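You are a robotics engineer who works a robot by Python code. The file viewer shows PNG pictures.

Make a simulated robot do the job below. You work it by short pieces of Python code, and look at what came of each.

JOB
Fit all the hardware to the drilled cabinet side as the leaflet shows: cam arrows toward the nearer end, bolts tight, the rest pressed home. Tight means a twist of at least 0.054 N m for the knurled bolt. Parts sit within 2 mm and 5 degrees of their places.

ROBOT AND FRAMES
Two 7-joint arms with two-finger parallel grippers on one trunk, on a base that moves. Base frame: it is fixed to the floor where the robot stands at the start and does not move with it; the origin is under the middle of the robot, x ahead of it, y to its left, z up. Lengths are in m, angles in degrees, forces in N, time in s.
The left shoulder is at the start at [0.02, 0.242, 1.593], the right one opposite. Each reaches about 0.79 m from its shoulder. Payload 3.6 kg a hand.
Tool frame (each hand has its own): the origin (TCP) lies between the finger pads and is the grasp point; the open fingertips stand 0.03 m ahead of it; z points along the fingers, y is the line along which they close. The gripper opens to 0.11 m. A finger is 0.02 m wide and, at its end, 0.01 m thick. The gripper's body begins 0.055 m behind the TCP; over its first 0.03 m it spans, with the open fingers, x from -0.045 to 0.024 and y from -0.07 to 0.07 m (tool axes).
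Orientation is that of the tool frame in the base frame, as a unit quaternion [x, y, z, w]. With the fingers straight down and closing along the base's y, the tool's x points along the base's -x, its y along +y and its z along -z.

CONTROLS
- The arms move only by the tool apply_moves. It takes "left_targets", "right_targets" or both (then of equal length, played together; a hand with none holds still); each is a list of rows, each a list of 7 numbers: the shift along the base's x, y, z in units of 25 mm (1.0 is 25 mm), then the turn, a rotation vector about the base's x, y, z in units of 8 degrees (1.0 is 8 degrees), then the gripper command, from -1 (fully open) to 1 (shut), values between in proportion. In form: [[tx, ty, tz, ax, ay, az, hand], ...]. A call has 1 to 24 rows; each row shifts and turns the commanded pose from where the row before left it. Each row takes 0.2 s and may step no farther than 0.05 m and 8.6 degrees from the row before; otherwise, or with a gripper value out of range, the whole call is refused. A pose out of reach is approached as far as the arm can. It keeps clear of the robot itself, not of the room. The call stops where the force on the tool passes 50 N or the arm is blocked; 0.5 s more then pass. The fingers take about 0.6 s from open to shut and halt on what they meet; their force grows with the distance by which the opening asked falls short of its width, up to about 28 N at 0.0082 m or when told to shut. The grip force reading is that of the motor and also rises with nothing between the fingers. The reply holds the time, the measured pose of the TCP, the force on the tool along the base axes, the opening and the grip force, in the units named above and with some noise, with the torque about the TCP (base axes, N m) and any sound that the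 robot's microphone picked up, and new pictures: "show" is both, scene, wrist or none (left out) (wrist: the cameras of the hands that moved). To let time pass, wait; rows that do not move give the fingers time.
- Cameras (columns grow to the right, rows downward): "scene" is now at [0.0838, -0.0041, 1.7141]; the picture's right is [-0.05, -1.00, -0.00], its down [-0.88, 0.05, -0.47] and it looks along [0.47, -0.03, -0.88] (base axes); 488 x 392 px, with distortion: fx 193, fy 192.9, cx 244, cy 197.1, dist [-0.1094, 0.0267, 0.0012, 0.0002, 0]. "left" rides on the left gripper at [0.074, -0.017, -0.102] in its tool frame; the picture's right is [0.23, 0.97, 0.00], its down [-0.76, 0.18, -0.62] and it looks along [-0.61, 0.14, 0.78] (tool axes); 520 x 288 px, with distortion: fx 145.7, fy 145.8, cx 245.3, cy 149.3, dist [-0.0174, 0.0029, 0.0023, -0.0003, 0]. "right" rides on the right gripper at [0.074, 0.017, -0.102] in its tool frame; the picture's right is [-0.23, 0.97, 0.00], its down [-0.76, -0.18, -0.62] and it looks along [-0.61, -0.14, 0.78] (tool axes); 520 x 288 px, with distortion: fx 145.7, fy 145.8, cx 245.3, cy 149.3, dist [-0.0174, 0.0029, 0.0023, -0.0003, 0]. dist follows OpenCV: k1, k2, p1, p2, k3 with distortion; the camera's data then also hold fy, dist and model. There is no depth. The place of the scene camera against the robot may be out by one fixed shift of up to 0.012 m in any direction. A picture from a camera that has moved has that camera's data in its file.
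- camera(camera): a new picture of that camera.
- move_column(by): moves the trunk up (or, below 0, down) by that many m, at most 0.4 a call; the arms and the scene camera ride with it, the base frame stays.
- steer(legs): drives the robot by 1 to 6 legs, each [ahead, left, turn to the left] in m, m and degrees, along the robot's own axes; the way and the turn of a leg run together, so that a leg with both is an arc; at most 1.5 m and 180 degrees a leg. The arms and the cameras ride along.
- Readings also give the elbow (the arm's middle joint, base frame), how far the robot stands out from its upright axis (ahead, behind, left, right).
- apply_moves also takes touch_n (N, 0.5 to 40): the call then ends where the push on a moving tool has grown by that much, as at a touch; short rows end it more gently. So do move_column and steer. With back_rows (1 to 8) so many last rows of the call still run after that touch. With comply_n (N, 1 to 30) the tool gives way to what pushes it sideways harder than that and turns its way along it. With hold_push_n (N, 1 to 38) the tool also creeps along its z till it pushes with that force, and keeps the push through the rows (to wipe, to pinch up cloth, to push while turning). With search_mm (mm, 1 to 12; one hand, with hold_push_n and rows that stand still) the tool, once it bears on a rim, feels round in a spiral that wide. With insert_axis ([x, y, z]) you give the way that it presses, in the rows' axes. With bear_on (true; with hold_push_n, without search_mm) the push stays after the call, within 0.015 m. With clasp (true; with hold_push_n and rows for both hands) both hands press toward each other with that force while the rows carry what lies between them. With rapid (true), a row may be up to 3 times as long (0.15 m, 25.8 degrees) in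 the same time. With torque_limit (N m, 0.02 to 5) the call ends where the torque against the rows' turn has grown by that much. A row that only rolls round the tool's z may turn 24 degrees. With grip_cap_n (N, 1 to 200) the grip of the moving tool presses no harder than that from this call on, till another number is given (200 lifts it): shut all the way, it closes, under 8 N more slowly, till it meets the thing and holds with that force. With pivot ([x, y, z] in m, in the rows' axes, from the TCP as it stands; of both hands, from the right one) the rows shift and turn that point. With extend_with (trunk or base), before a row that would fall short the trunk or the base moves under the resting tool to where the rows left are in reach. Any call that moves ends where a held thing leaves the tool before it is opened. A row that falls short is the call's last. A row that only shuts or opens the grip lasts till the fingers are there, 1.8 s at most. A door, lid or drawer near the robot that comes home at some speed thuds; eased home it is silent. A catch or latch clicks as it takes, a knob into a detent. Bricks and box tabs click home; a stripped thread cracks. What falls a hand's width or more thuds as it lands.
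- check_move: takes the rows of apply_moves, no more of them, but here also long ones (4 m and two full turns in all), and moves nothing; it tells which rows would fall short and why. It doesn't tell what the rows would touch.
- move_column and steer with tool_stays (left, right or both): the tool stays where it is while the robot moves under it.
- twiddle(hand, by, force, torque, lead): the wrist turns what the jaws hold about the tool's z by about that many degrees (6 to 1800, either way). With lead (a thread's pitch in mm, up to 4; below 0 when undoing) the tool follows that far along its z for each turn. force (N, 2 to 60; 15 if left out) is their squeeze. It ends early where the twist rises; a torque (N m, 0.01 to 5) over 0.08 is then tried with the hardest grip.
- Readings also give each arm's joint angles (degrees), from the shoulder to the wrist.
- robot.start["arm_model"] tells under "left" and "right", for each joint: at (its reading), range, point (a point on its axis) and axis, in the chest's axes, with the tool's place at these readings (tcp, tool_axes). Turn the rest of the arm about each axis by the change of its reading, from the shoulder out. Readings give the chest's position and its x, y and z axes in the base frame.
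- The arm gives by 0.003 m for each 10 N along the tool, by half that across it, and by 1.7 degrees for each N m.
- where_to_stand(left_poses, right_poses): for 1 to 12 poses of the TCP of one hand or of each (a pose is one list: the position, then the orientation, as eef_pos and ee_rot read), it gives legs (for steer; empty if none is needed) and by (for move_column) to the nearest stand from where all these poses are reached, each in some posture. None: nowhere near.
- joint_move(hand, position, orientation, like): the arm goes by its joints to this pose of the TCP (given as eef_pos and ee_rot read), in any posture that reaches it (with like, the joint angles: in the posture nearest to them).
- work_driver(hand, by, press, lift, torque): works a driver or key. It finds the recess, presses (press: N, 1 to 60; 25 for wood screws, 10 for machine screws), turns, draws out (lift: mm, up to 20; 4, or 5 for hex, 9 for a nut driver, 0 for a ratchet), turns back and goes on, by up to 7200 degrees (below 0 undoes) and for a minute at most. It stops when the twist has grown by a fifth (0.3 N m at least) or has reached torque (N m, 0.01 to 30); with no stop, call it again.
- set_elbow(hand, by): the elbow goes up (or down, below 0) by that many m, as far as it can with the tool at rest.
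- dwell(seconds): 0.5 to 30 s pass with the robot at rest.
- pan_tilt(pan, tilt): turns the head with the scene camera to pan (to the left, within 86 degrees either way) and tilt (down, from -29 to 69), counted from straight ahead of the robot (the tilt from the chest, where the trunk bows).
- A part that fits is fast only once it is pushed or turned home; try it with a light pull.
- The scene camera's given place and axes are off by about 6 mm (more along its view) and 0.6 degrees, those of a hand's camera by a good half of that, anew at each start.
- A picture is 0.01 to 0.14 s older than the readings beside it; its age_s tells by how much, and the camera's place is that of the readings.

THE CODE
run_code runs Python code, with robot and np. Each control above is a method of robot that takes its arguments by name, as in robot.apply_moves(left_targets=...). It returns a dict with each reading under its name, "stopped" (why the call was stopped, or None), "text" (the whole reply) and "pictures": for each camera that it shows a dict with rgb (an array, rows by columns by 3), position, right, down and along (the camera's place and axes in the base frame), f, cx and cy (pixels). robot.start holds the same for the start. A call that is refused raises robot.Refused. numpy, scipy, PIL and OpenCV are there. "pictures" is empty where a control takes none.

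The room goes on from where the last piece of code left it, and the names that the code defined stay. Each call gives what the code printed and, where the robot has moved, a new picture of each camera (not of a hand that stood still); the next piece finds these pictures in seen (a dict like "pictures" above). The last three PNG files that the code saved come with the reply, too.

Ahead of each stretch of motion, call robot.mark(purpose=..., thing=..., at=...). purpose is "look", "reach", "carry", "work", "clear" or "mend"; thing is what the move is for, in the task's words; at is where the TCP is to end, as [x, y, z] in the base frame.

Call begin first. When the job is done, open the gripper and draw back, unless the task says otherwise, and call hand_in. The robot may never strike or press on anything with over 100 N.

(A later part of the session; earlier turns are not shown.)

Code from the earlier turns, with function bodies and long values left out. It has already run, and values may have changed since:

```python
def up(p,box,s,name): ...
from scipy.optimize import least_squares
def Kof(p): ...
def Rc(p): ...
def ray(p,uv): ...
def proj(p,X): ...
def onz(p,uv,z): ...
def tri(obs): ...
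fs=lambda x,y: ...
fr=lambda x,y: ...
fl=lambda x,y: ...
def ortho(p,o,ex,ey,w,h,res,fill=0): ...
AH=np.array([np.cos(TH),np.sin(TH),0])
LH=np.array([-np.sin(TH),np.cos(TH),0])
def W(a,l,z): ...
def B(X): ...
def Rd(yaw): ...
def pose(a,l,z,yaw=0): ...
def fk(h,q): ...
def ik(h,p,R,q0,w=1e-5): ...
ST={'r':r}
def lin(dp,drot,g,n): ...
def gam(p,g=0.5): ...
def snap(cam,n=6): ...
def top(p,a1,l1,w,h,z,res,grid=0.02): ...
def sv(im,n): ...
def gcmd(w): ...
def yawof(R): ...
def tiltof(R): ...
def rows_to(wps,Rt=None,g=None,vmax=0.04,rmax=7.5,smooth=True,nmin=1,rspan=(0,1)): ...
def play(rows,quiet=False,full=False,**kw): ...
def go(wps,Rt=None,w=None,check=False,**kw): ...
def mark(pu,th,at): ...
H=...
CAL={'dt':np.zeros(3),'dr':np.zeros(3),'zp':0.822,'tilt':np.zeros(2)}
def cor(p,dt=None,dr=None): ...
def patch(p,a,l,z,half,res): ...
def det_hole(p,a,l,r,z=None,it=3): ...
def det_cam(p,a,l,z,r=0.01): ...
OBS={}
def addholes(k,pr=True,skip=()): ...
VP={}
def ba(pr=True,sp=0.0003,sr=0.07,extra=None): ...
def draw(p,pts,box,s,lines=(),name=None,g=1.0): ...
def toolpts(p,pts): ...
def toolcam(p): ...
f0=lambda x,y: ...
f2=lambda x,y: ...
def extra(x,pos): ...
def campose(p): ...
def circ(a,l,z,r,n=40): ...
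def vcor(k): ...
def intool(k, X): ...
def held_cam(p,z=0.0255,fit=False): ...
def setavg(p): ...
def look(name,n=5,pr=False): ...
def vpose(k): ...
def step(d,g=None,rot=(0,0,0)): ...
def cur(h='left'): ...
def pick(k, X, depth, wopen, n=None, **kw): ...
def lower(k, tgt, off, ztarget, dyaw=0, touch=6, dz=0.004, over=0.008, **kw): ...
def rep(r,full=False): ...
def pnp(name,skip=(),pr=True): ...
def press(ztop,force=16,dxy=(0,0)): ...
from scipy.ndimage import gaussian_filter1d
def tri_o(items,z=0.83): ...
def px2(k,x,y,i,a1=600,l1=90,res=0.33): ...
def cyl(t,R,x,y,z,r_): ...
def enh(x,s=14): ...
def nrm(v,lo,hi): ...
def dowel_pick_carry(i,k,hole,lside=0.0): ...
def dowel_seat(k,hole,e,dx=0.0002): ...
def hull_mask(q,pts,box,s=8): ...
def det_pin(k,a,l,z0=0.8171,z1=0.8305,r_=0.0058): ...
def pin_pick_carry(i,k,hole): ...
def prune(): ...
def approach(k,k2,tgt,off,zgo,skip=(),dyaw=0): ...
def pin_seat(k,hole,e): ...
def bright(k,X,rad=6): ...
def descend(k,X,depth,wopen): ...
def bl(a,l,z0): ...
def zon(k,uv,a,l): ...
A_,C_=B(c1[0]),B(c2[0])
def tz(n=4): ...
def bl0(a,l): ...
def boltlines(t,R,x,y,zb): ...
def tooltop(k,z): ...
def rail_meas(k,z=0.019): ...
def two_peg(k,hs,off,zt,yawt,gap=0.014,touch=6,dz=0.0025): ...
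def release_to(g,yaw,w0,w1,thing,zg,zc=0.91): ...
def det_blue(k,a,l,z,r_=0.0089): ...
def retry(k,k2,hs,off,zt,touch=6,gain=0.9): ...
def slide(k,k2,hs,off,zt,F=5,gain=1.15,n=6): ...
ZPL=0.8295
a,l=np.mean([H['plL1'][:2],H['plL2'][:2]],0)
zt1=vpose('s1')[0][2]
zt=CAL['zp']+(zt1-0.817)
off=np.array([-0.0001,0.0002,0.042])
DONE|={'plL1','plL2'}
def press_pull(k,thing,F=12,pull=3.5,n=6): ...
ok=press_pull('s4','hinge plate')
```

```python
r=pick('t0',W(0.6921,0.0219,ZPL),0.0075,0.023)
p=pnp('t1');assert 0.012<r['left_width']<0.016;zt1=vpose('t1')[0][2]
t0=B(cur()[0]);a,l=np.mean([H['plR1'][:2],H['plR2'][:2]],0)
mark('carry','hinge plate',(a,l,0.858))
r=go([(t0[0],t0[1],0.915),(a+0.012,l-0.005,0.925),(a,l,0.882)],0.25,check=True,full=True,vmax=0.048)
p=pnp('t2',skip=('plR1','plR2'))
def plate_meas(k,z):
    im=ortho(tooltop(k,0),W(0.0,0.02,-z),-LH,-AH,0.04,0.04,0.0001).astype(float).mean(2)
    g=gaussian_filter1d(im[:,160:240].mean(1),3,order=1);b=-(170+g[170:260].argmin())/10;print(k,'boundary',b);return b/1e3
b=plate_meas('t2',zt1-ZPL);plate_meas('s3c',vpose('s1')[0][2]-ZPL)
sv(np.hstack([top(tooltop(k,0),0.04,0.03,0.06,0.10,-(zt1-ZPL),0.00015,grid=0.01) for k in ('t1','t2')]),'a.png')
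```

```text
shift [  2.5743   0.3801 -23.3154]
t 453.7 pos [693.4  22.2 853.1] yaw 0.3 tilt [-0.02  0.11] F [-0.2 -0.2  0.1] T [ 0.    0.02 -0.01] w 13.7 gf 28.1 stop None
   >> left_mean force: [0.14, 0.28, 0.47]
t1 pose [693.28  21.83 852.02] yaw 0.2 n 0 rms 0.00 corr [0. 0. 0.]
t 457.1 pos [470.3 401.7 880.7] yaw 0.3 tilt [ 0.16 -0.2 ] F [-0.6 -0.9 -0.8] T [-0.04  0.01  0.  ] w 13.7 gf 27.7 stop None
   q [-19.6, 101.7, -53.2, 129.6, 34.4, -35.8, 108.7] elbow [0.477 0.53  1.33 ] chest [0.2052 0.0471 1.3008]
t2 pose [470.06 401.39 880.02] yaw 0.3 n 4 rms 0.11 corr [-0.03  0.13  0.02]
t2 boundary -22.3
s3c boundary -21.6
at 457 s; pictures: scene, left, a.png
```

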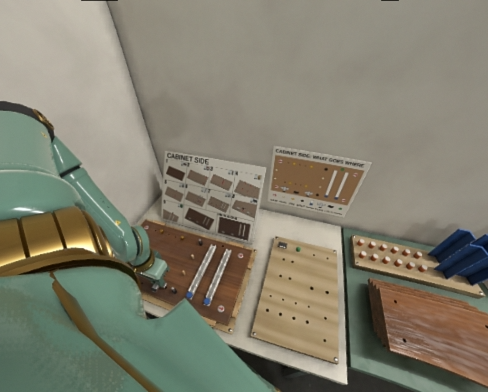

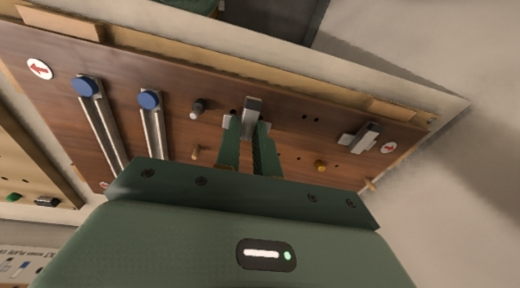

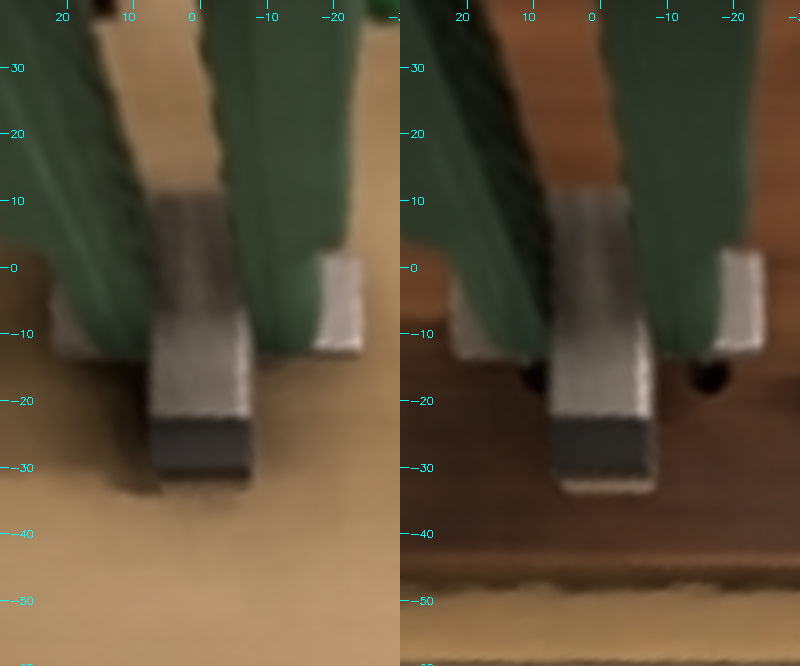

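```python
zt=CAL['zp']+(zt1-0.817);off=np.array([-(b+0.0221),0.0002,0.042])
h=two_peg('t2',('plR1','plR2'),off,zt,0.25)
sv(np.hstack([top(tooltop(k,0),0.04,0.03,0.06,0.10,-(zt1-ZPL),0.00015,grid=0.01) for k in ('t2b','t2c')]),'a.png')
```

```text
approach err [ 0.6084 -0.026 ]
t 457.8 pos [471.3 402.4 872.3] yaw 0.3 tilt [ 0.16 -0.2 ] F [ 0.7 -0.6 -0.5] T [-0.01  0.01  0.  ] w 13.7 gf 28.0 stop None
t2b pose [471.63 401.02 872.51] yaw 0.3 n 4 rms 0.13 corr [ 0.19 -0.5  -0.2 ]
err [-0.9699  0.3875] dyaw 0.00 [ 0.1257 -0.2821]
t 459.9 pos [469.1 401.9 859. ] yaw 0.3 tilt [ 0.02 -0.11] F [ 0.4 -0.9 -2. ] T [ 0.04  0.05 -0.04] w 13.7 gf 28.1 stop touch in row 8 (
   >> heard: snap
t2c pose [470.47 401.35 857.5 ] yaw 0.3 n 4 rms 0.13 corr [0.5  0.12 0.13]
above seat -0.1 lateral [-0.2133  0.0298] yaw 0.28
at 460 s; pictures: scene, left, a.png
```

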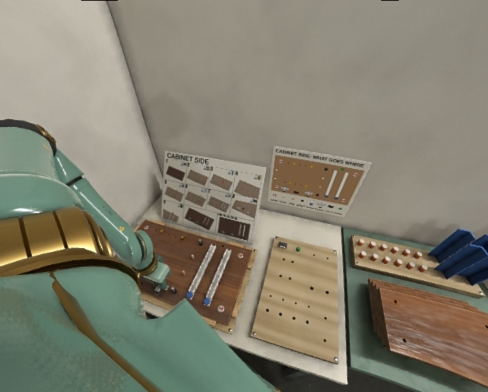

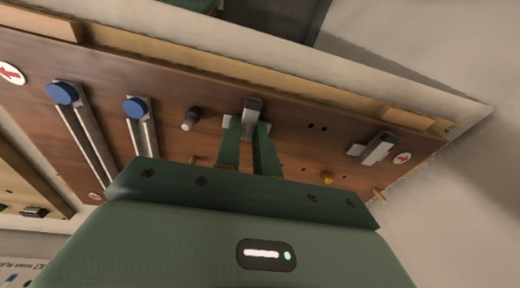

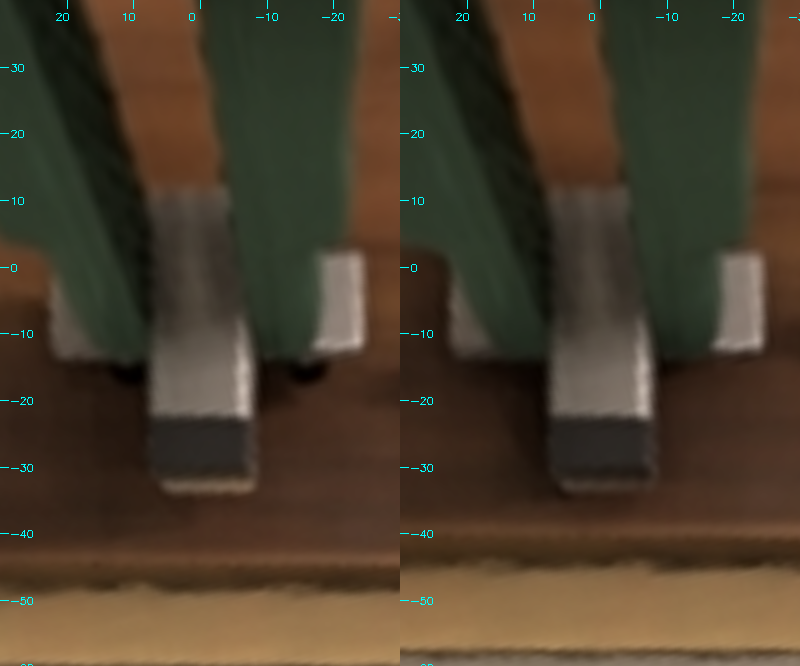

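```python
DONE|={'plR1','plR2'}
ok=press_pull('t3','hinge plate')
if ok:
    r=release_to((0.7475,0.052,0.875),0.2,0.024,0.040,('hinge plate','catch'),0.851,zc=0.925)
    p=pnp('u0');q=vcor('u0')
    sv(np.hstack([top(q,0.79,0.10,0.13,0.09,z,0.0002,grid=0.01) for z in (0.830,0.817)]),'a.png')
# leaflet 1, FROM ABOVE panel, rectified on the leaflet plane
up_=W(*((C_-A_)/np.linalg.norm(C_-A_)));o=W(*A_)+up_*0.085+LH*0.135
ims=[ortho(vcor(k),o,-LH,-up_,0.15,0.10,0.00022) for k in ('n4','n6','n2','k2')]
sv((255*(np.vstack([np.hstack(ims[:2]),np.hstack(ims[2:])])/255.)**0.55).astype(np.uint8),'b.png')
ims=[]
for k in ('g2','h2','q2','m3'): ims.append(draw(vcor(k),[],(0,215,80,288),8,g=0.8)[::-1,::-1])
sv(np.vstack([np.hstack(ims[:2]),np.hstack(ims[2:])]),'c.png')
```

```text
t 461.3 pos [469.2 401.8 859. ] yaw 0.3 tilt [ 0.14 -0.09] F [-1.2  1.6 10.1] T [ 0.03  0.07 -0.01] w 13.7 gf 27.7 stop None
   >> left_mean force: [0.15, 1.31, 10.76]
t3p pose [470.51 401.41 857.42] yaw 0.3 n 4 rms 0.16 corr [0.54 0.23 0.1 ]
t 462.4 pos [469.1 401.9 859. ] yaw 0.3 tilt [ 0.02 -0.11] F [-0.8 -0.1 -3.1] T [0.02 0.03 0.04] w 13.7 gf 28.0 stop None
   >> left_mean force: [-0.61, -0.21, -2.5]
t3q pose [470.48 401.36 857.49] yaw 0.3 n 4 rms 0.12 corr [0.51 0.13 0.13]
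pull -2.5 rise 0.07
t 466.8 pos [748.3  53.3 875.6] yaw 0.0 tilt [-0.09 -0.14] F [-0.2  0.2 -0.2] T [-0.05  0.01  0.  ] w 39.6 gf 0.2 stop None
   q [43.0, 21.1, -40.7, 68.5, 74.6, -110.6, 85.8] elbow [0.549 0.263 1.086] chest [0.2037 0.0464 1.3018]
u0 pose [747.53  52.59 874.79] yaw -0.0 n 1 rms 0.01 corr [ 0.17 -0.23 -0.35]
at 467 s; pictures: scene, left, a.png, b.png, c.png
```

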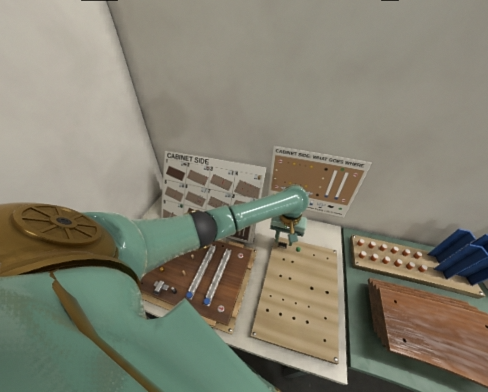

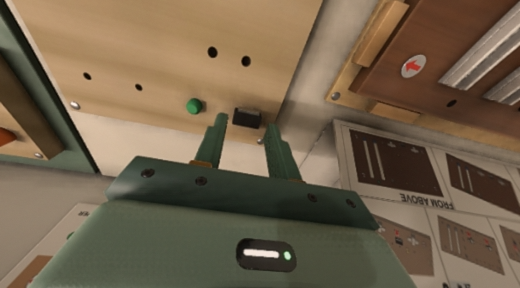

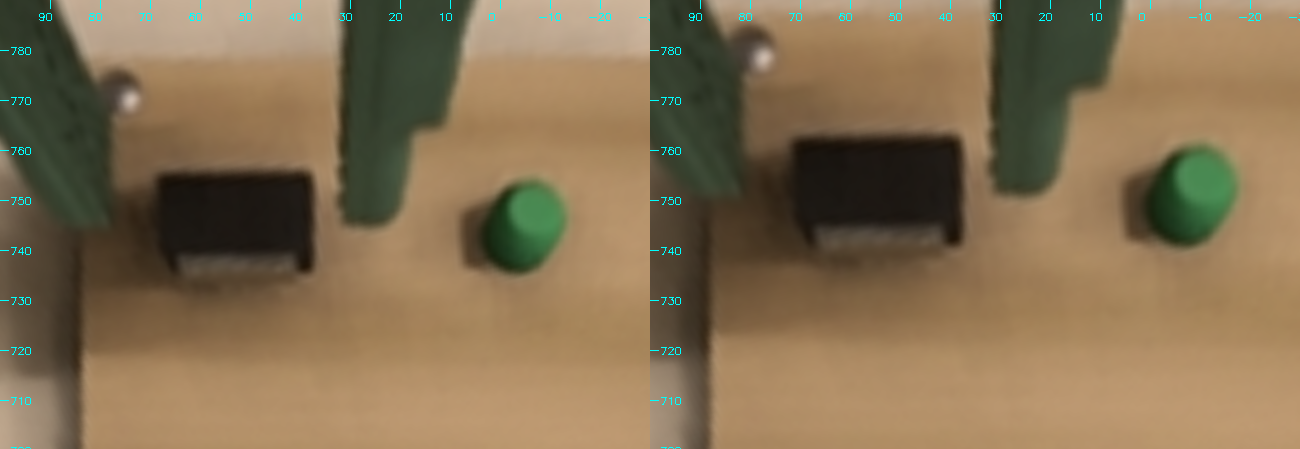

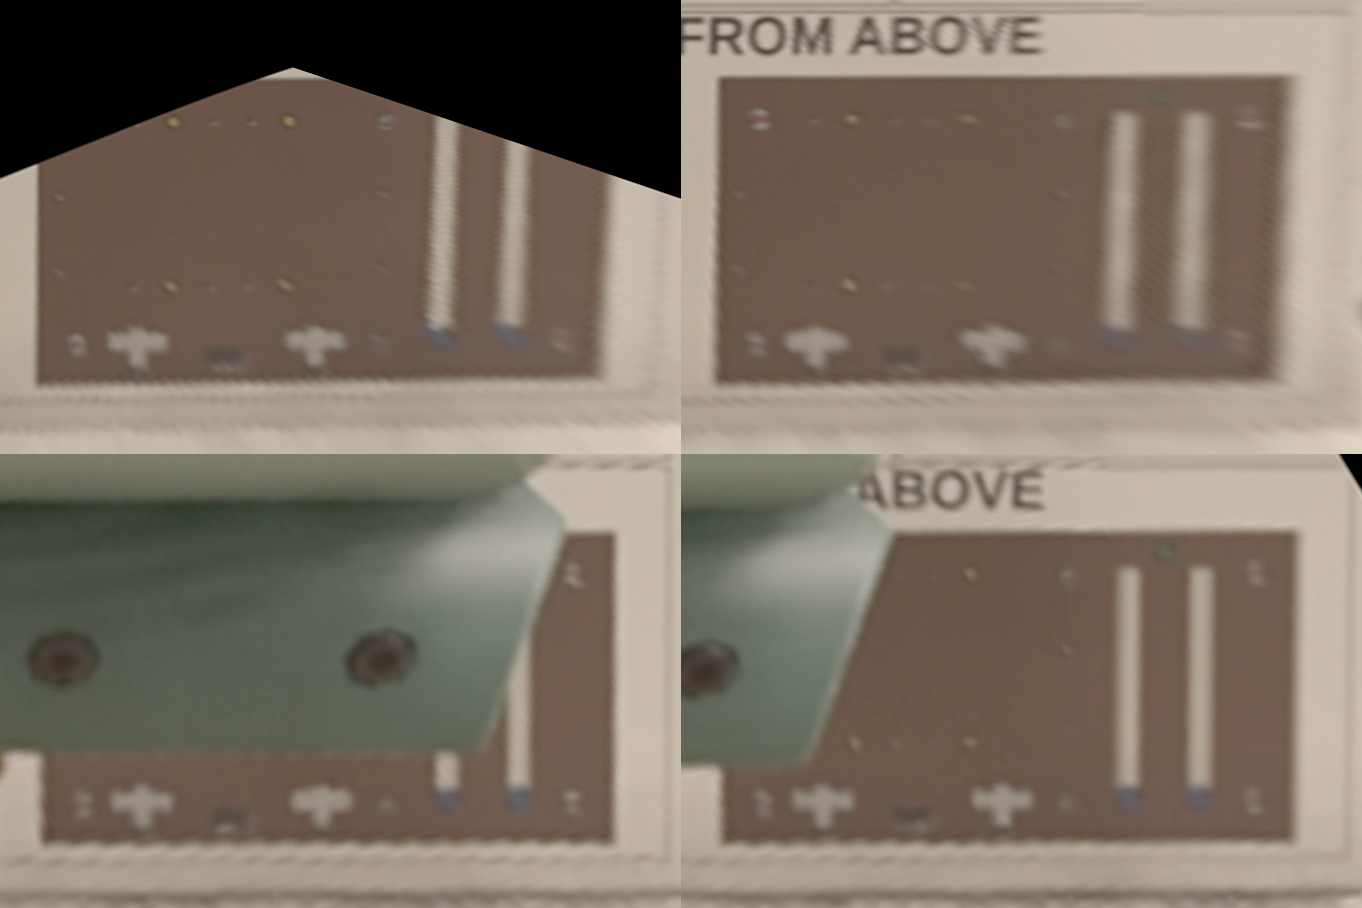

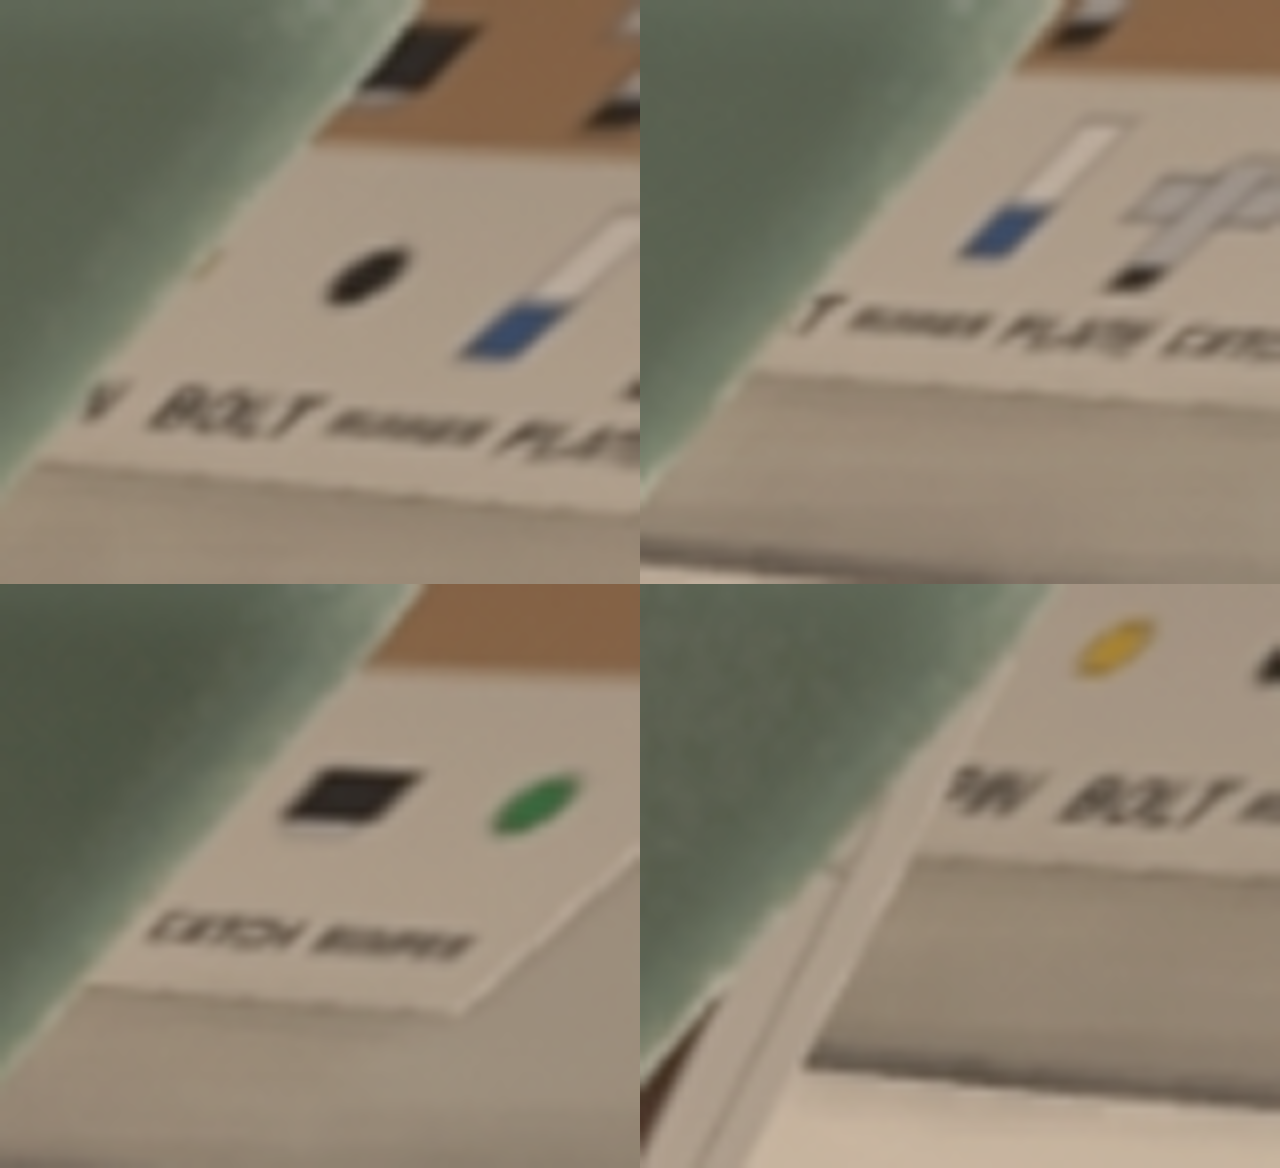

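```python
ZC=0.830
r=pick('u0',W(0.7483,0.0529,ZC),0.0095,0.039)
p=pnp('u1');assert 0.027<r['left_width']<0.032;zt1=vpose('u1')[0][2]
t0=B(cur()[0]);a,l=np.mean([H['ca1'][:2],H['ca2'][:2]],0)
mark('carry','catch',(a,l,0.856))
r=go([(t0[0],t0[1],0.895),(0.705,0.115,0.915)],0.25,vmax=0.04)
p=pnp('u2');q=vcor('u2')
for l_ in (0.045,0.061):
    d=det_hole(q,0.7484,l_,0.0027,z=0.817);print(d and (d['a'],d['l'],d['r']))
sv(np.hstack([top(q,0.79,0.09,0.12,0.13,0.817,0.0002,grid=0.01)]+[top(tooltop(k,0),0.03,0.03,0.06,0.13,-(zt1-ZC),0.0002,grid=0.01) for k in ('u1','u2')]),'a.png')
for k in ('u0','u1','u2'):
    for nm,(aa_,ll_,rr_) in dict(pl1=(0.6915,0.0065,0.0042),pl2=(0.6915,0.0385,0.0042),r1=(0.743,-0.0672,0.0035)).items():
        d=det_hole(vcor(k),aa_,ll_,rr_,z=0.817)
        if d: print(k,nm,round(d['a']*1e3,2),round(d['l']*1e3,2))
```

```text
shift [  0.8105   0.3526 -24.2919]
t 468.3 pos [748.4  52.5 851.4] yaw 0.0 tilt [-0.2  -0.16] F [-0.3  0.4 -0.8] T [-0.01 -0.02  0.  ] w 31.0 gf 28.1 stop None
   >> left_mean force: [0.36, -0.11, -0.07]
u1 pose [749.23  52.22 851.19] yaw 0.0 n 1 rms 0.03 corr [0.81 0.08 0.05]
t 469.6 pos [704.6 115.4 915.6] yaw 0.0 tilt [-0.2  -0.16] F [-0.6  0.4  0.3] T [ 0.02 -0.    0.02] w 31.0 gf 27.9 stop None
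u2 pose [704.9  114.84 915.25] yaw 0.0 n 1 rms 0.02 corr [0.28 0.06 0.11]
(np.float64(0.7483401934873459), np.float64(0.04474699967474036), np.float64(0.0029730958191099086))
(np.float64(0.7482335677232282), np.float64(0.06083341609587327), np.float64(0.003107992903603965))
u0 pl1 693.48 7.18
u0 pl2 693.39 39.05
u0 r1 742.55 -66.51
u1 pl1 693.7 6.63
u1 pl2 693.53 38.58
u1 r1 742.99 -67.29
u2 pl1 693.63 6.77
u2 pl2 693.56 38.73
u2 r1 742.87 -67.07
at 470 s; pictures: scene, left, a.png
```

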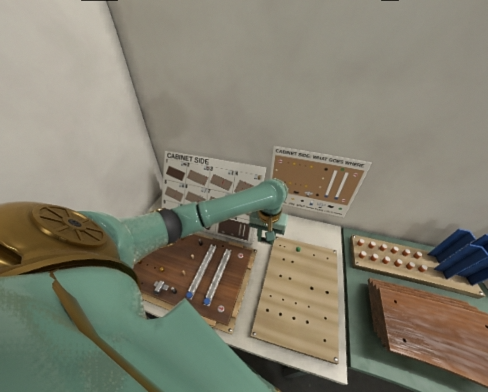

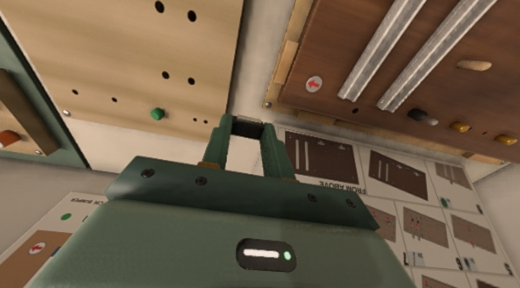

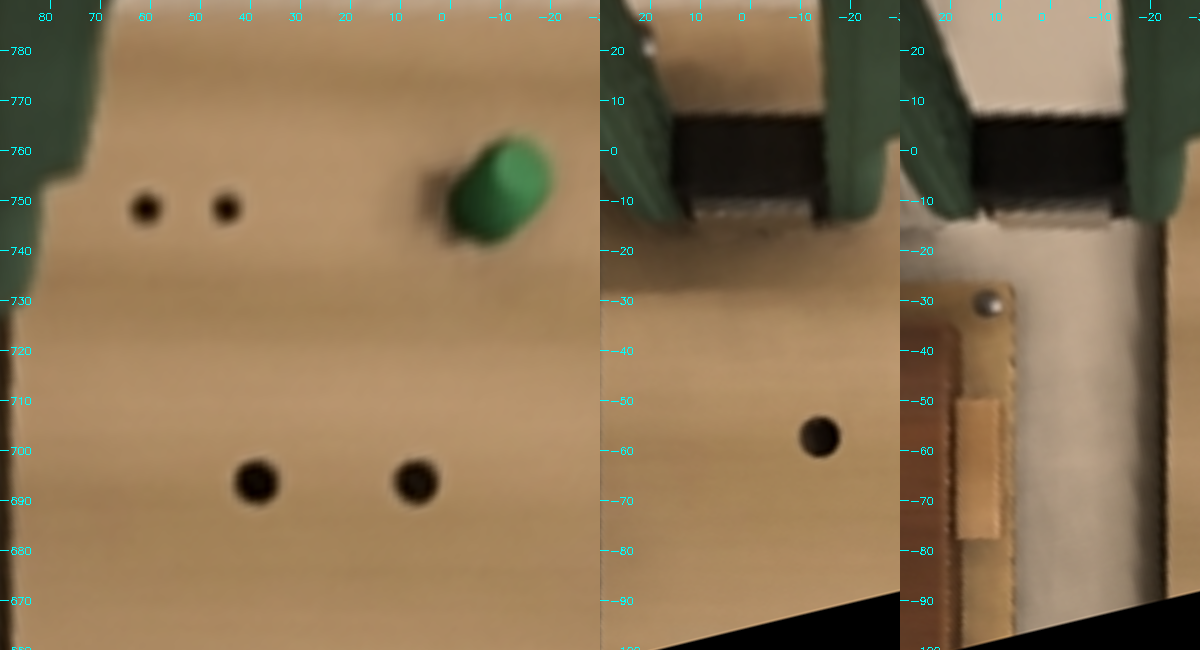

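```python
r=go([(a+0.015,l-0.015,0.92),(a+0.0009,l,0.88)],0.25,check=True,full=True,vmax=0.048)
p=pnp('u3',skip=('ca1','ca2'));q=vcor('u3');print([n for k,n in OBS if k=='u3'])
for n in ('ca1','ca2'):
    d=det_hole(q,*H[n]);print(n,d and (d['a'],d['l']),H[n])
sv(np.hstack([top(tooltop('u3',0),0.03,0.03,0.06,0.09,-(zt1-ZC),0.00015,grid=0.01),top(q,0.50,0.53,0.11,0.09,CAL['zp'],0.00015,grid=0.01)]),'a.png')
```

```text
t 473.0 pos [455.4 477.2 880.3] yaw 0.6 tilt [0.11 0.02] F [ 1.1 -0.2 -1.2] T [-0.02  0.04  0.03] w 31.0 gf 28.5 stop None
   q [-3.6, 105.4, -77.4, 121.8, 20.9, -20.1, 107.9] elbow [0.46  0.535 1.351] chest [0.2044 0.0462 1.3013]
u3 pose [456.24 476.79 879.58] yaw 0.6 n 1 rms 0.04 corr [0.48 0.14 0.42]
['pN2']
ca1 None [np.float64(0.45528570462971896), np.float64(0.46835841779292126), 0.0025]
ca2 None [np.float64(0.4551359322222825), np.float64(0.4843269523234718), 0.0025]
at 473 s; pictures: scene, left, a.png
```

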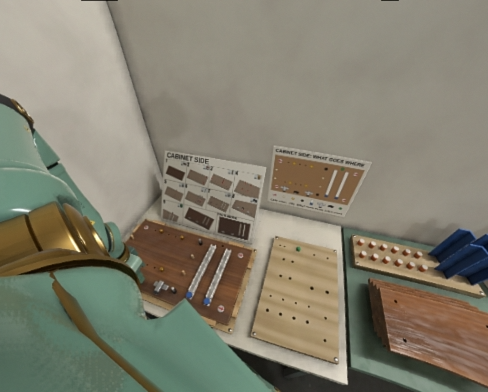

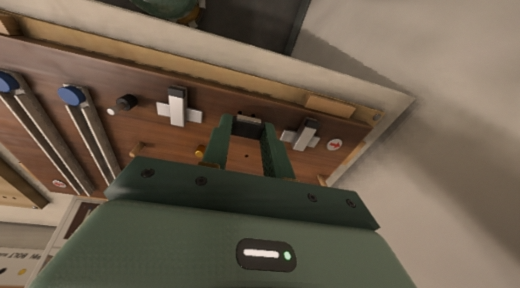

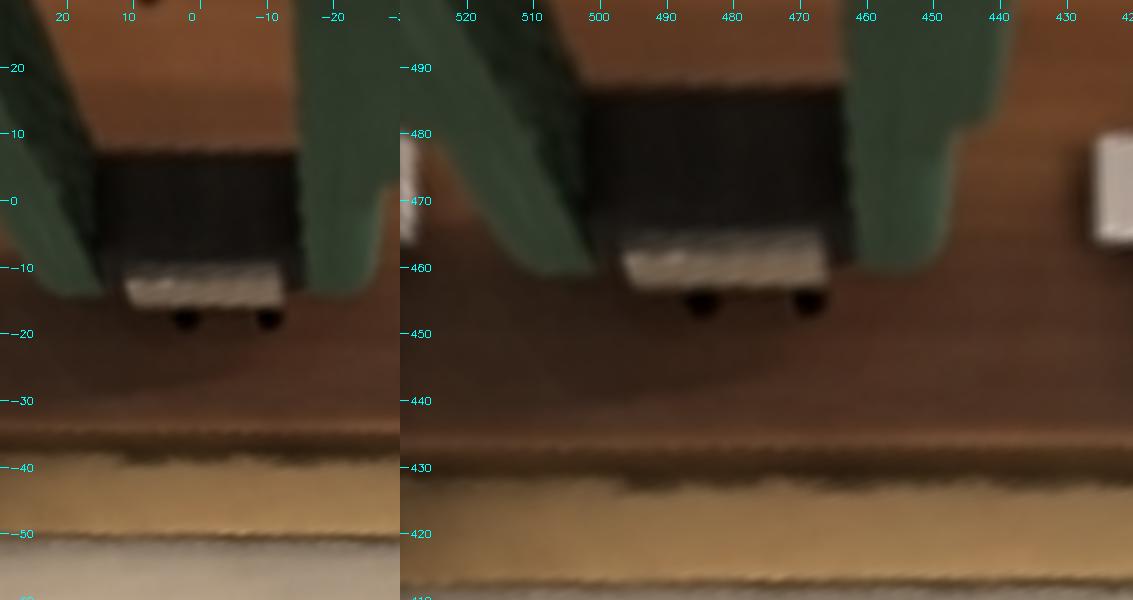

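```python
zt=CAL['zp']+(zt1-0.817);off=np.array([0.0009,0.0001,0.04])
h=two_peg('u3',('ca1','ca2'),off,zt,0.25)
sv(np.hstack([top(tooltop(k,0),0.03,0.03,0.06,0.09,-(zt1-ZC),0.00015,grid=0.01) for k in ('u3b','u3c')]),'a.png')
```

```text
approach err [-0.2562 -0.6214]
t 473.6 pos [455.7 476.6 871.5] yaw 0.1 tilt [0.09 0.14] F [0.2 0.5 0. ] T [-0.02  0.01  0.02] w 31.0 gf 28.2 stop None
u3b pose [456.2  476.93 870.94] yaw 0.2 n 1 rms 0.04 corr [0.27 0.36 0.31]
err [-0.1958 -0.7889] dyaw 0.00 [0.1598 0.1494]
t 474.9 pos [456.2 475.6 867.2] yaw 0.1 tilt [0.09 0.14] F [-0.2 -0.1  0.5] T [-0.03 -0.05 -0.01] w 31.0 gf 28.2 stop touch in row 4 (
u3c pose [457.23 475.96 866.5 ] yaw 0.1 n 1 rms 0.02 corr [ 0.21 -0.04  0.18]
above seat 9.7 lateral [ 1.2291 -0.183 ] yaw 0.12
at 475 s; pictures: scene, left, a.png
```

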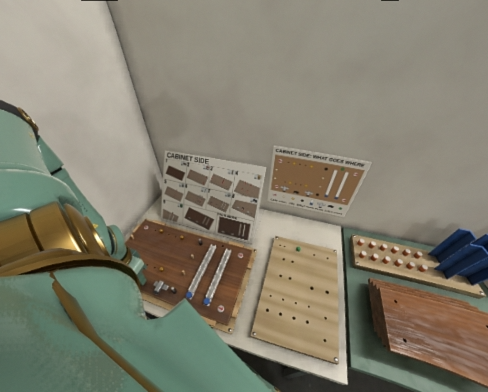

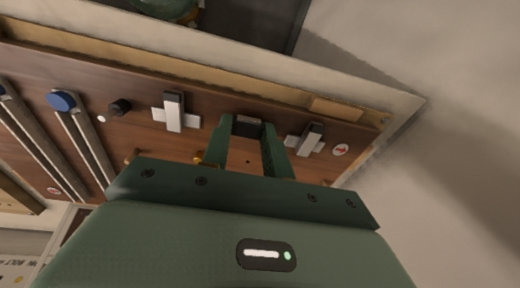

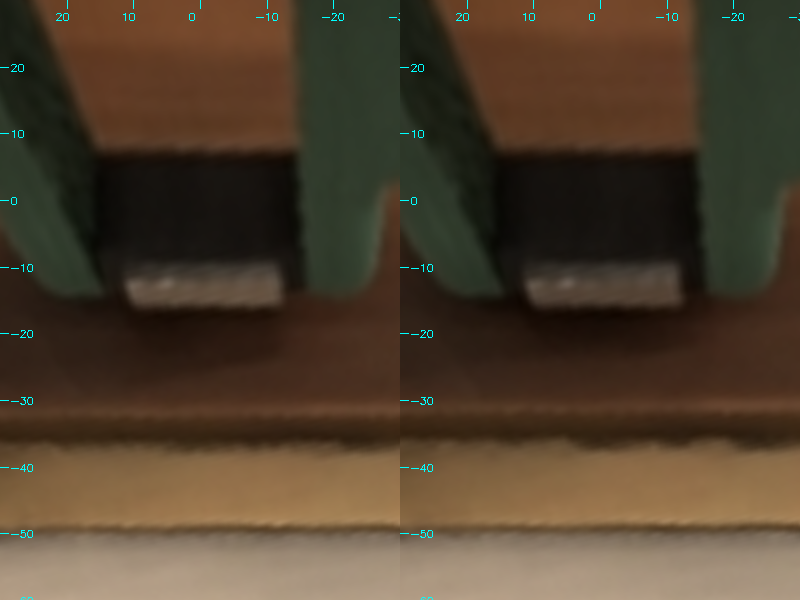

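```python
h=slide('u3c','u4',('ca1','ca2'),off,zt)
sv(np.hstack([top(tooltop(k,0),0.03,0.03,0.06,0.09,-(zt1-ZC),0.00015,grid=0.01) for k in ('u3c','u4')]),'a.png')
```

```text
t 476.8 pos [454.8 476.8 858.3] yaw 0.1 tilt [0.18 0.27] F [-0.2 -0.5  0.8] T [-0.01  0.01 -0.02] w 31.0 gf 28.3 stop None
   >> left_mean force: [0.32, 0.2, -0.02]
u4 pose [454.94 476.07 857.85] yaw 0.1 n 1 rms 0.03 corr [0.37 0.08 0.39]
above seat 1.1 lateral [-1.0405 -0.016 ] yaw 0.10
at 477 s; pictures: scene, left, a.png
```

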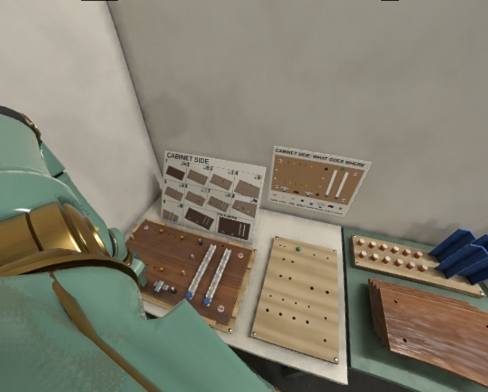

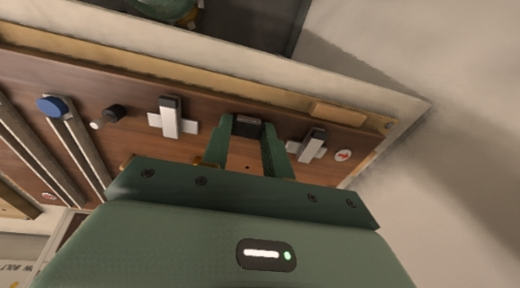

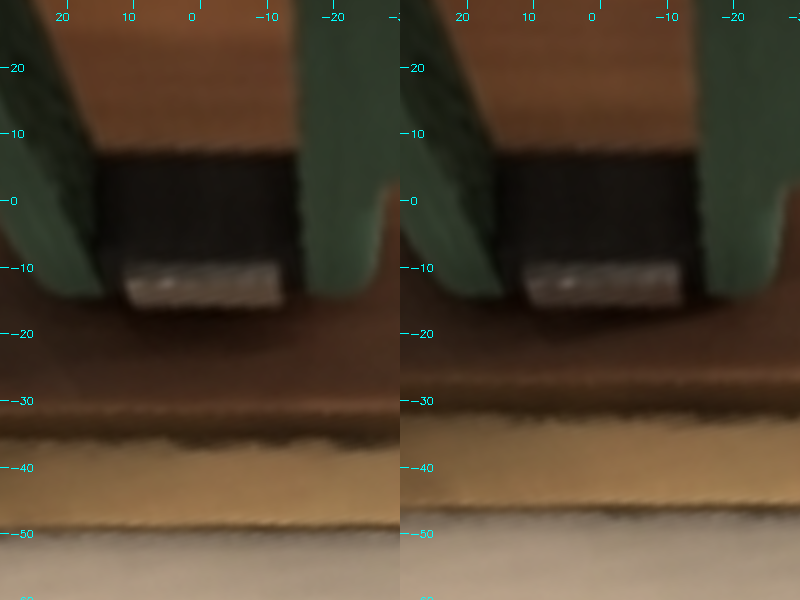

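```python
DONE|={'ca1','ca2'}
ok=press_pull('u5','catch',F=13,n=7)
ims=[]
for k in ('u0','u2','q2','n4'):
    q=vcor(k);u,v=proj(q,W(0.748,-0.007,0.824)).round().astype(int);u=min(max(u,16),503)
    ims.append(draw(q,[],(u-16,v-16,u+16,v+16),10,[circ(0.7483,-0.0072,0.817,0.008),circ(0.7483,-0.0072,0.831,0.0055)],g=0.7))
sv(np.hstack(ims),'a.png')
```

```text
t 478.4 pos [454.5 476.5 856.9] yaw 0.0 tilt [-0.02  0.11] F [ 1.6  1.2 12.6] T [-0.08  0.19  0.09] w 31.0 gf 27.7 stop None
   >> left_mean force: [1.36, 0.53, 10.65] | heard: snap
u5p pose [455.19 476.38 856.7 ] yaw 0.1 n 1 rms 0.02 corr [ 0.26 -0.01  0.26]
t 479.5 pos [454.5 476.5 856.9] yaw 0.1 tilt [ 0.16 -0.2 ] F [ 0.7 -1.1 -8.5] T [-0.09  0.17  0.03] w 31.0 gf 28.0 stop None
   >> left_mean force: [0.95, -1.11, -8.08]
u5q pose [455.15 476.46 856.64] yaw 0.2 n 1 rms 0.02 corr [0.2  0.05 0.22]
pull -8.08 rise -0.06
at 480 s; pictures: scene, a.png
```

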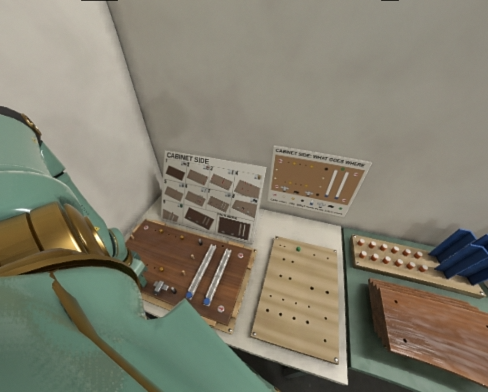

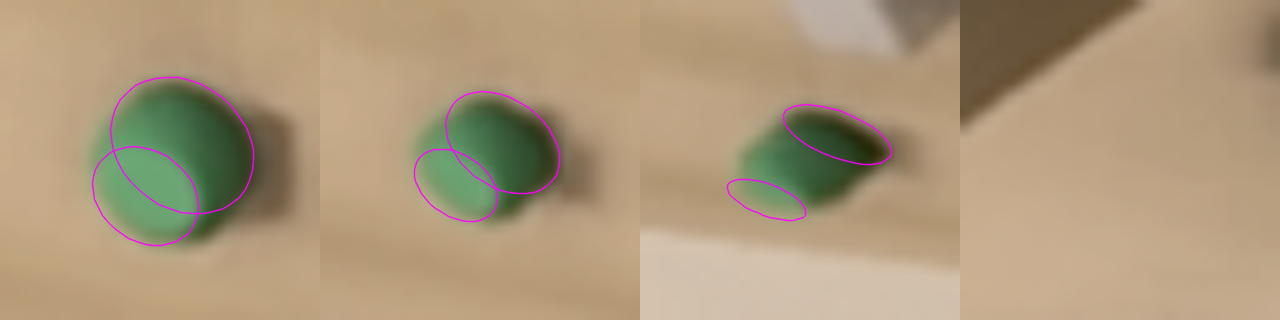

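```python
r=release_to((0.7483,-0.0071,0.873),0.0,0.040,0.025,('catch','bumper'),0.8495,zc=0.925)
p=pnp('w0');q=vcor('w0')
for nm,(aa_,ll_,rr_) in dict(pl1=(0.6936,0.0067,0.0042),pl2=(0.6935,0.0387,0.0042),r1=(0.7429,-0.0671,0.0035),c1=(0.7483,0.0447,0.0027)).items():
    d=det_hole(q,aa_,ll_,rr_,z=0.817)
    if d: print(nm,round((d['a']-aa_)*1e3,2),round((d['l']-ll_)*1e3,2))
sv(np.hstack([draw(q,[],(220,90,280,160),10,ln,g=0.7) for ln in ([],[circ(0.7483,-0.0071,0.817,0.0075),circ(0.7483,-0.0071,0.826,0.0075),circ(0.7483,-0.0071,0.830,0.005)])]),'a.png')
```

```text
t 485.4 pos [747.6  -8.5 877.5] yaw 0.0 tilt [0.18 0.27] F [ 0.4  0.1 -0.5] T [ 0.02 -0.01  0.  ] w 25.0 gf 0.0 stop None
   q [49.3, 12.4, -44.7, 57.7, 71.4, -107.4, 86.2] elbow [0.556 0.208 1.099] chest [0.2049 0.0459 1.3006]
w0 pose [748.68  -8.61 876.69] yaw -0.0 n 1 rms 0.03 corr [0.68 0.04 0.02]
pl1 0.23 -0.62
pl2 0.28 -0.63
r1 0.11 -0.72
c1 0.39 -0.54
at 485 s; pictures: scene, left, a.png
```

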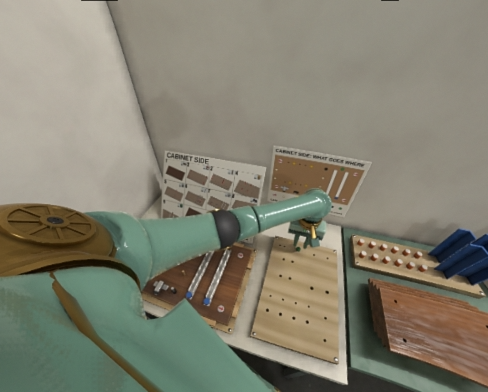

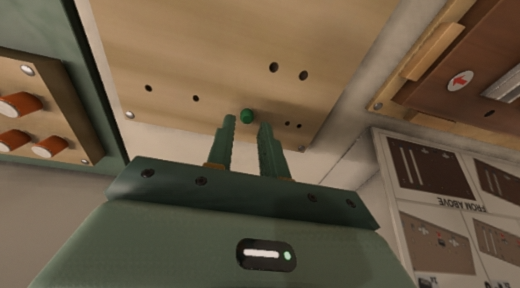

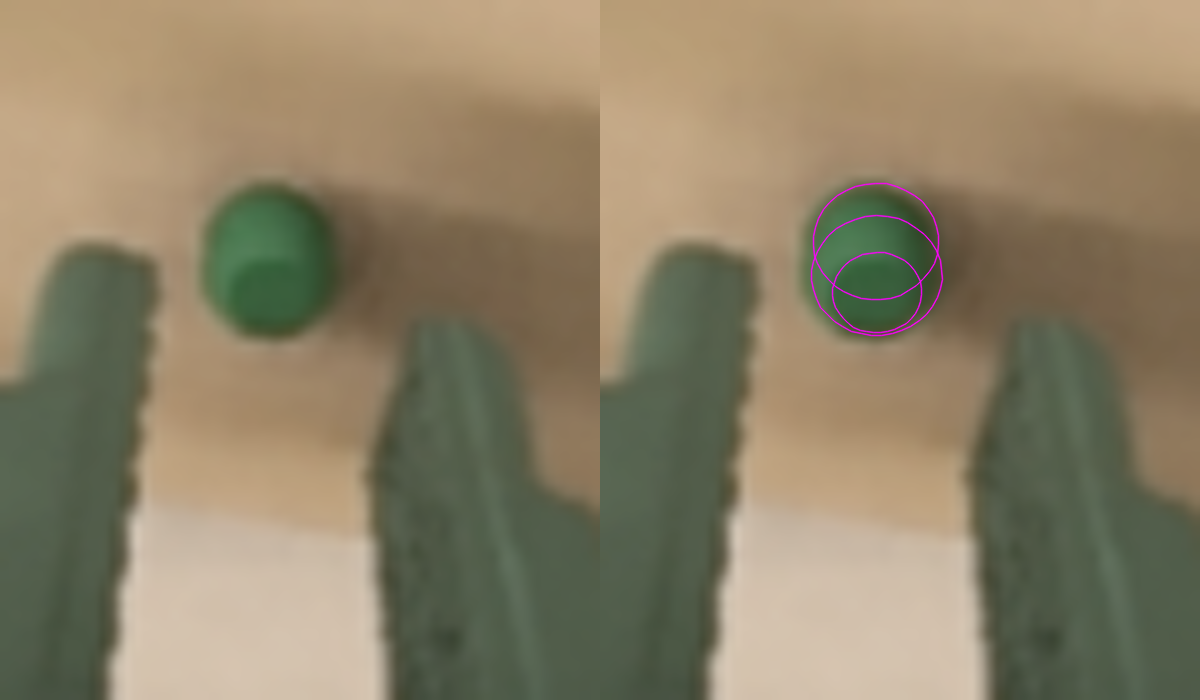

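```python
r=pick('w0',W(0.7485,-0.0079,0.830),0.010,0.024)
p=pnp('w1');assert 0.012<r['left_width']<0.017
TR=dict(pl1=(0.6936,0.0067,0.0042),pl2=(0.6935,0.0387,0.0042),r1=(0.7429,-0.0671,0.0035),c1=(0.7483,0.0447,0.0027),c2=(0.7482,0.0608,0.0027))
obs=[(W(v[0],v[1],0.817),det_hole(vcor('w1'),*v,z=0.817)) for v in TR.values()];obs=[(X,d['uv']) for X,d in obs if d]
def f(v):
    VP['w1']=v;return np.r_[((proj(vcor('w1'),np.array([o[0] for o in obs]))-np.array([o[1] for o in obs]))/0.13).ravel(),v[:3]/0.0005,v[3:]/np.radians(0.06)]
VP['w1']=least_squares(f,np.zeros(6),x_scale=1e-3).x
e=intool('w1',W(0.7483,-0.0072,0.817));print(len(obs),'base in tool',e*1e3)
t0=B(cur()[0]);a,l,_=H['bump']
mark('carry','bumper',(a,l,0.856))
r=go([(t0[0],t0[1],0.90),(a+0.003,l-0.012,0.90),(a,l,0.882)],0.0,check=True,full=True,vmax=0.045)
p=pnp('w2',skip=('bump',));q=vcor('w2');t,R=vpose('w2');print([n for k,n in OBS if k=='w2'])
sv(np.hstack([draw(q,[],(220,90,280,160),10,ln,g=0.6) for ln in ([],[circ(a,l,CAL['zp'],0.004),cyl(t,R,e[0],0.0003,e[2],.0078),cyl(t,R,e[0],0.0003,e[2]-0.013,.005)])]),'a.png')
```

```text
shift [ -0.2858   0.6046 -26.6941]
t 486.8 pos [749.7  -7.  850.4] yaw 0.0 tilt [0.27 0.41] F [ 0.2  0.7 -0.5] T [ 0.02 -0.01 -0.01] w 14.6 gf 27.5 stop None
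   >> left_mean force: [-0.06, -0.23, 0.13]
w1 pose [749.41  -7.38 849.67] yaw 0.0 n 0 rms 0.00 corr [0. 0. 0.]
5 base in tool [ 1.3081 -0.1726 32.6372]
t 489.3 pos [675.  269.1 881.6] yaw 0.0 tilt [0.11 0.02] F [-0.8  0.9 -0.2] T [ 0.02 -0.02  0.02] w 14.6 gf 27.7 stop None
   q [11.7, 56.0, -25.9, 102.6, 84.6, -101.0, 80.3] elbow [0.472 0.467 1.119] chest [0.2051 0.046  1.3005]
w2 pose [675.94 268.46 880.51] yaw -0.0 n 2 rms 0.03 corr [ 0.35 -0.2  -0.07]
['pF2', 'pF3']
at 489 s; pictures: scene, left, a.png
```

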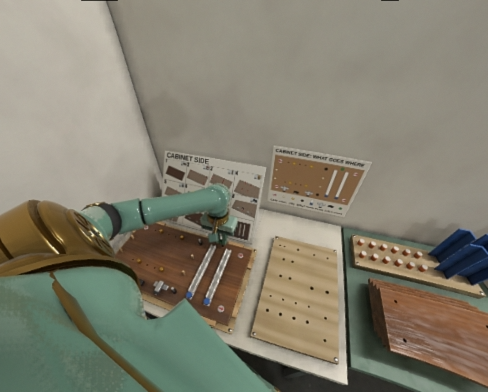

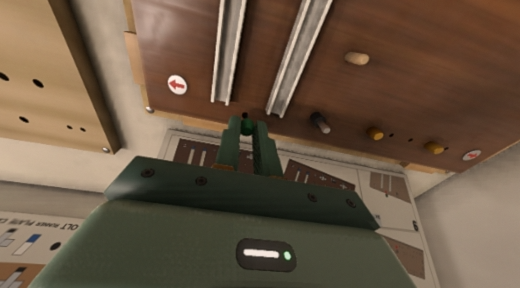

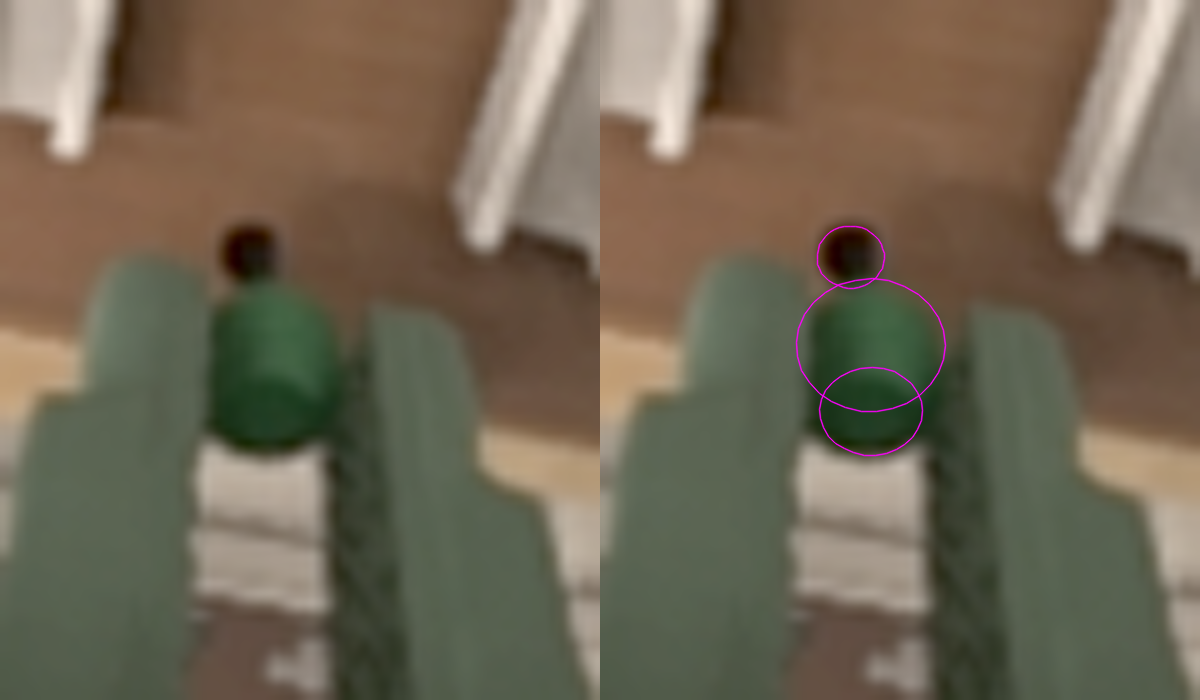

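```python
d0=det_cam(vcor('w2'),*H['camFR'][:2],0.8246);print(d0['a'],d0['l'],d0['ang'])
zt=CAL['zp']+e[2];off=np.array([0.0011,0.0001,0.04]);tgt=np.array(H['bump'][:2])
approach('w2','w2b',tgt,off,zt+0.014,skip=('bump',))
d1=det_cam(vcor('w2b'),*H['camFR'][:2],0.8246);sh=np.array([d1['a']-d0['a'],d1['l']-d0['l']]);print('cam shift',sh*1e3)
t,R=vpose('w2b');err=tgt+sh*0.7-B(t+R.apply(off))[:2];print('err',err*1e3)
r=play([step((err[0],err[1],-0.001))]+[step((0,0,-0.0025))]*8,touch_n=6)
p=pnp('w3',skip=('bump',));t,R=vpose('w3');d1=det_cam(vcor('w3'),*H['camFR'][:2],0.8246)
print('above seat %.1f'%((t[2]-zt)*1e3),'lateral',(B(t+R.apply(off))[:2]-tgt)*1e3,'cam shift',(d1['a']-d0['a'])*1e3,(d1['l']-d0['l'])*1e3)
sv(np.hstack([draw(vcor(k),[],(220,90,280,160),10,[],g=0.6) for k in ('w2b','w3')]),'a.png')
```

```text
0.658726183785057 0.19087621039203104 -91.06846248430728
approach err [ 2.1415 -1.5756]
t 490.2 pos [678.2 265.9 869.9] yaw 0.1 tilt [ 0.09 -0.45] F [-0.4 -0.5  0. ] T [-0.01 -0.    0.  ] w 14.6 gf 27.3 stop None
w2b pose [677.86 266.57 869.81] yaw 0.0 n 1 rms 0.03 corr [0.3  0.14 0.33]
cam shift [-0.1599  0.1244]
err [0.0669 0.7332]
t 492.5 pos [675.8 267.3 855. ] yaw 0.0 tilt [ 0.07 -0.34] F [-1.6  0.7  0.7] T [ 0.08  0.02 -0.01] w 14.6 gf 27.9 stop touch in row 9 (
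   >> heard: snap
w3 pose [677.05 267.03 854.72] yaw -0.0 n 2 rms 0.32 corr [0.71 0.02 0.15]
above seat -0.5 lateral [-1.0265 -0.099 ] cam shift -0.4360826366759385 0.03716645266277352
at 492 s; pictures: scene, left, a.png
```

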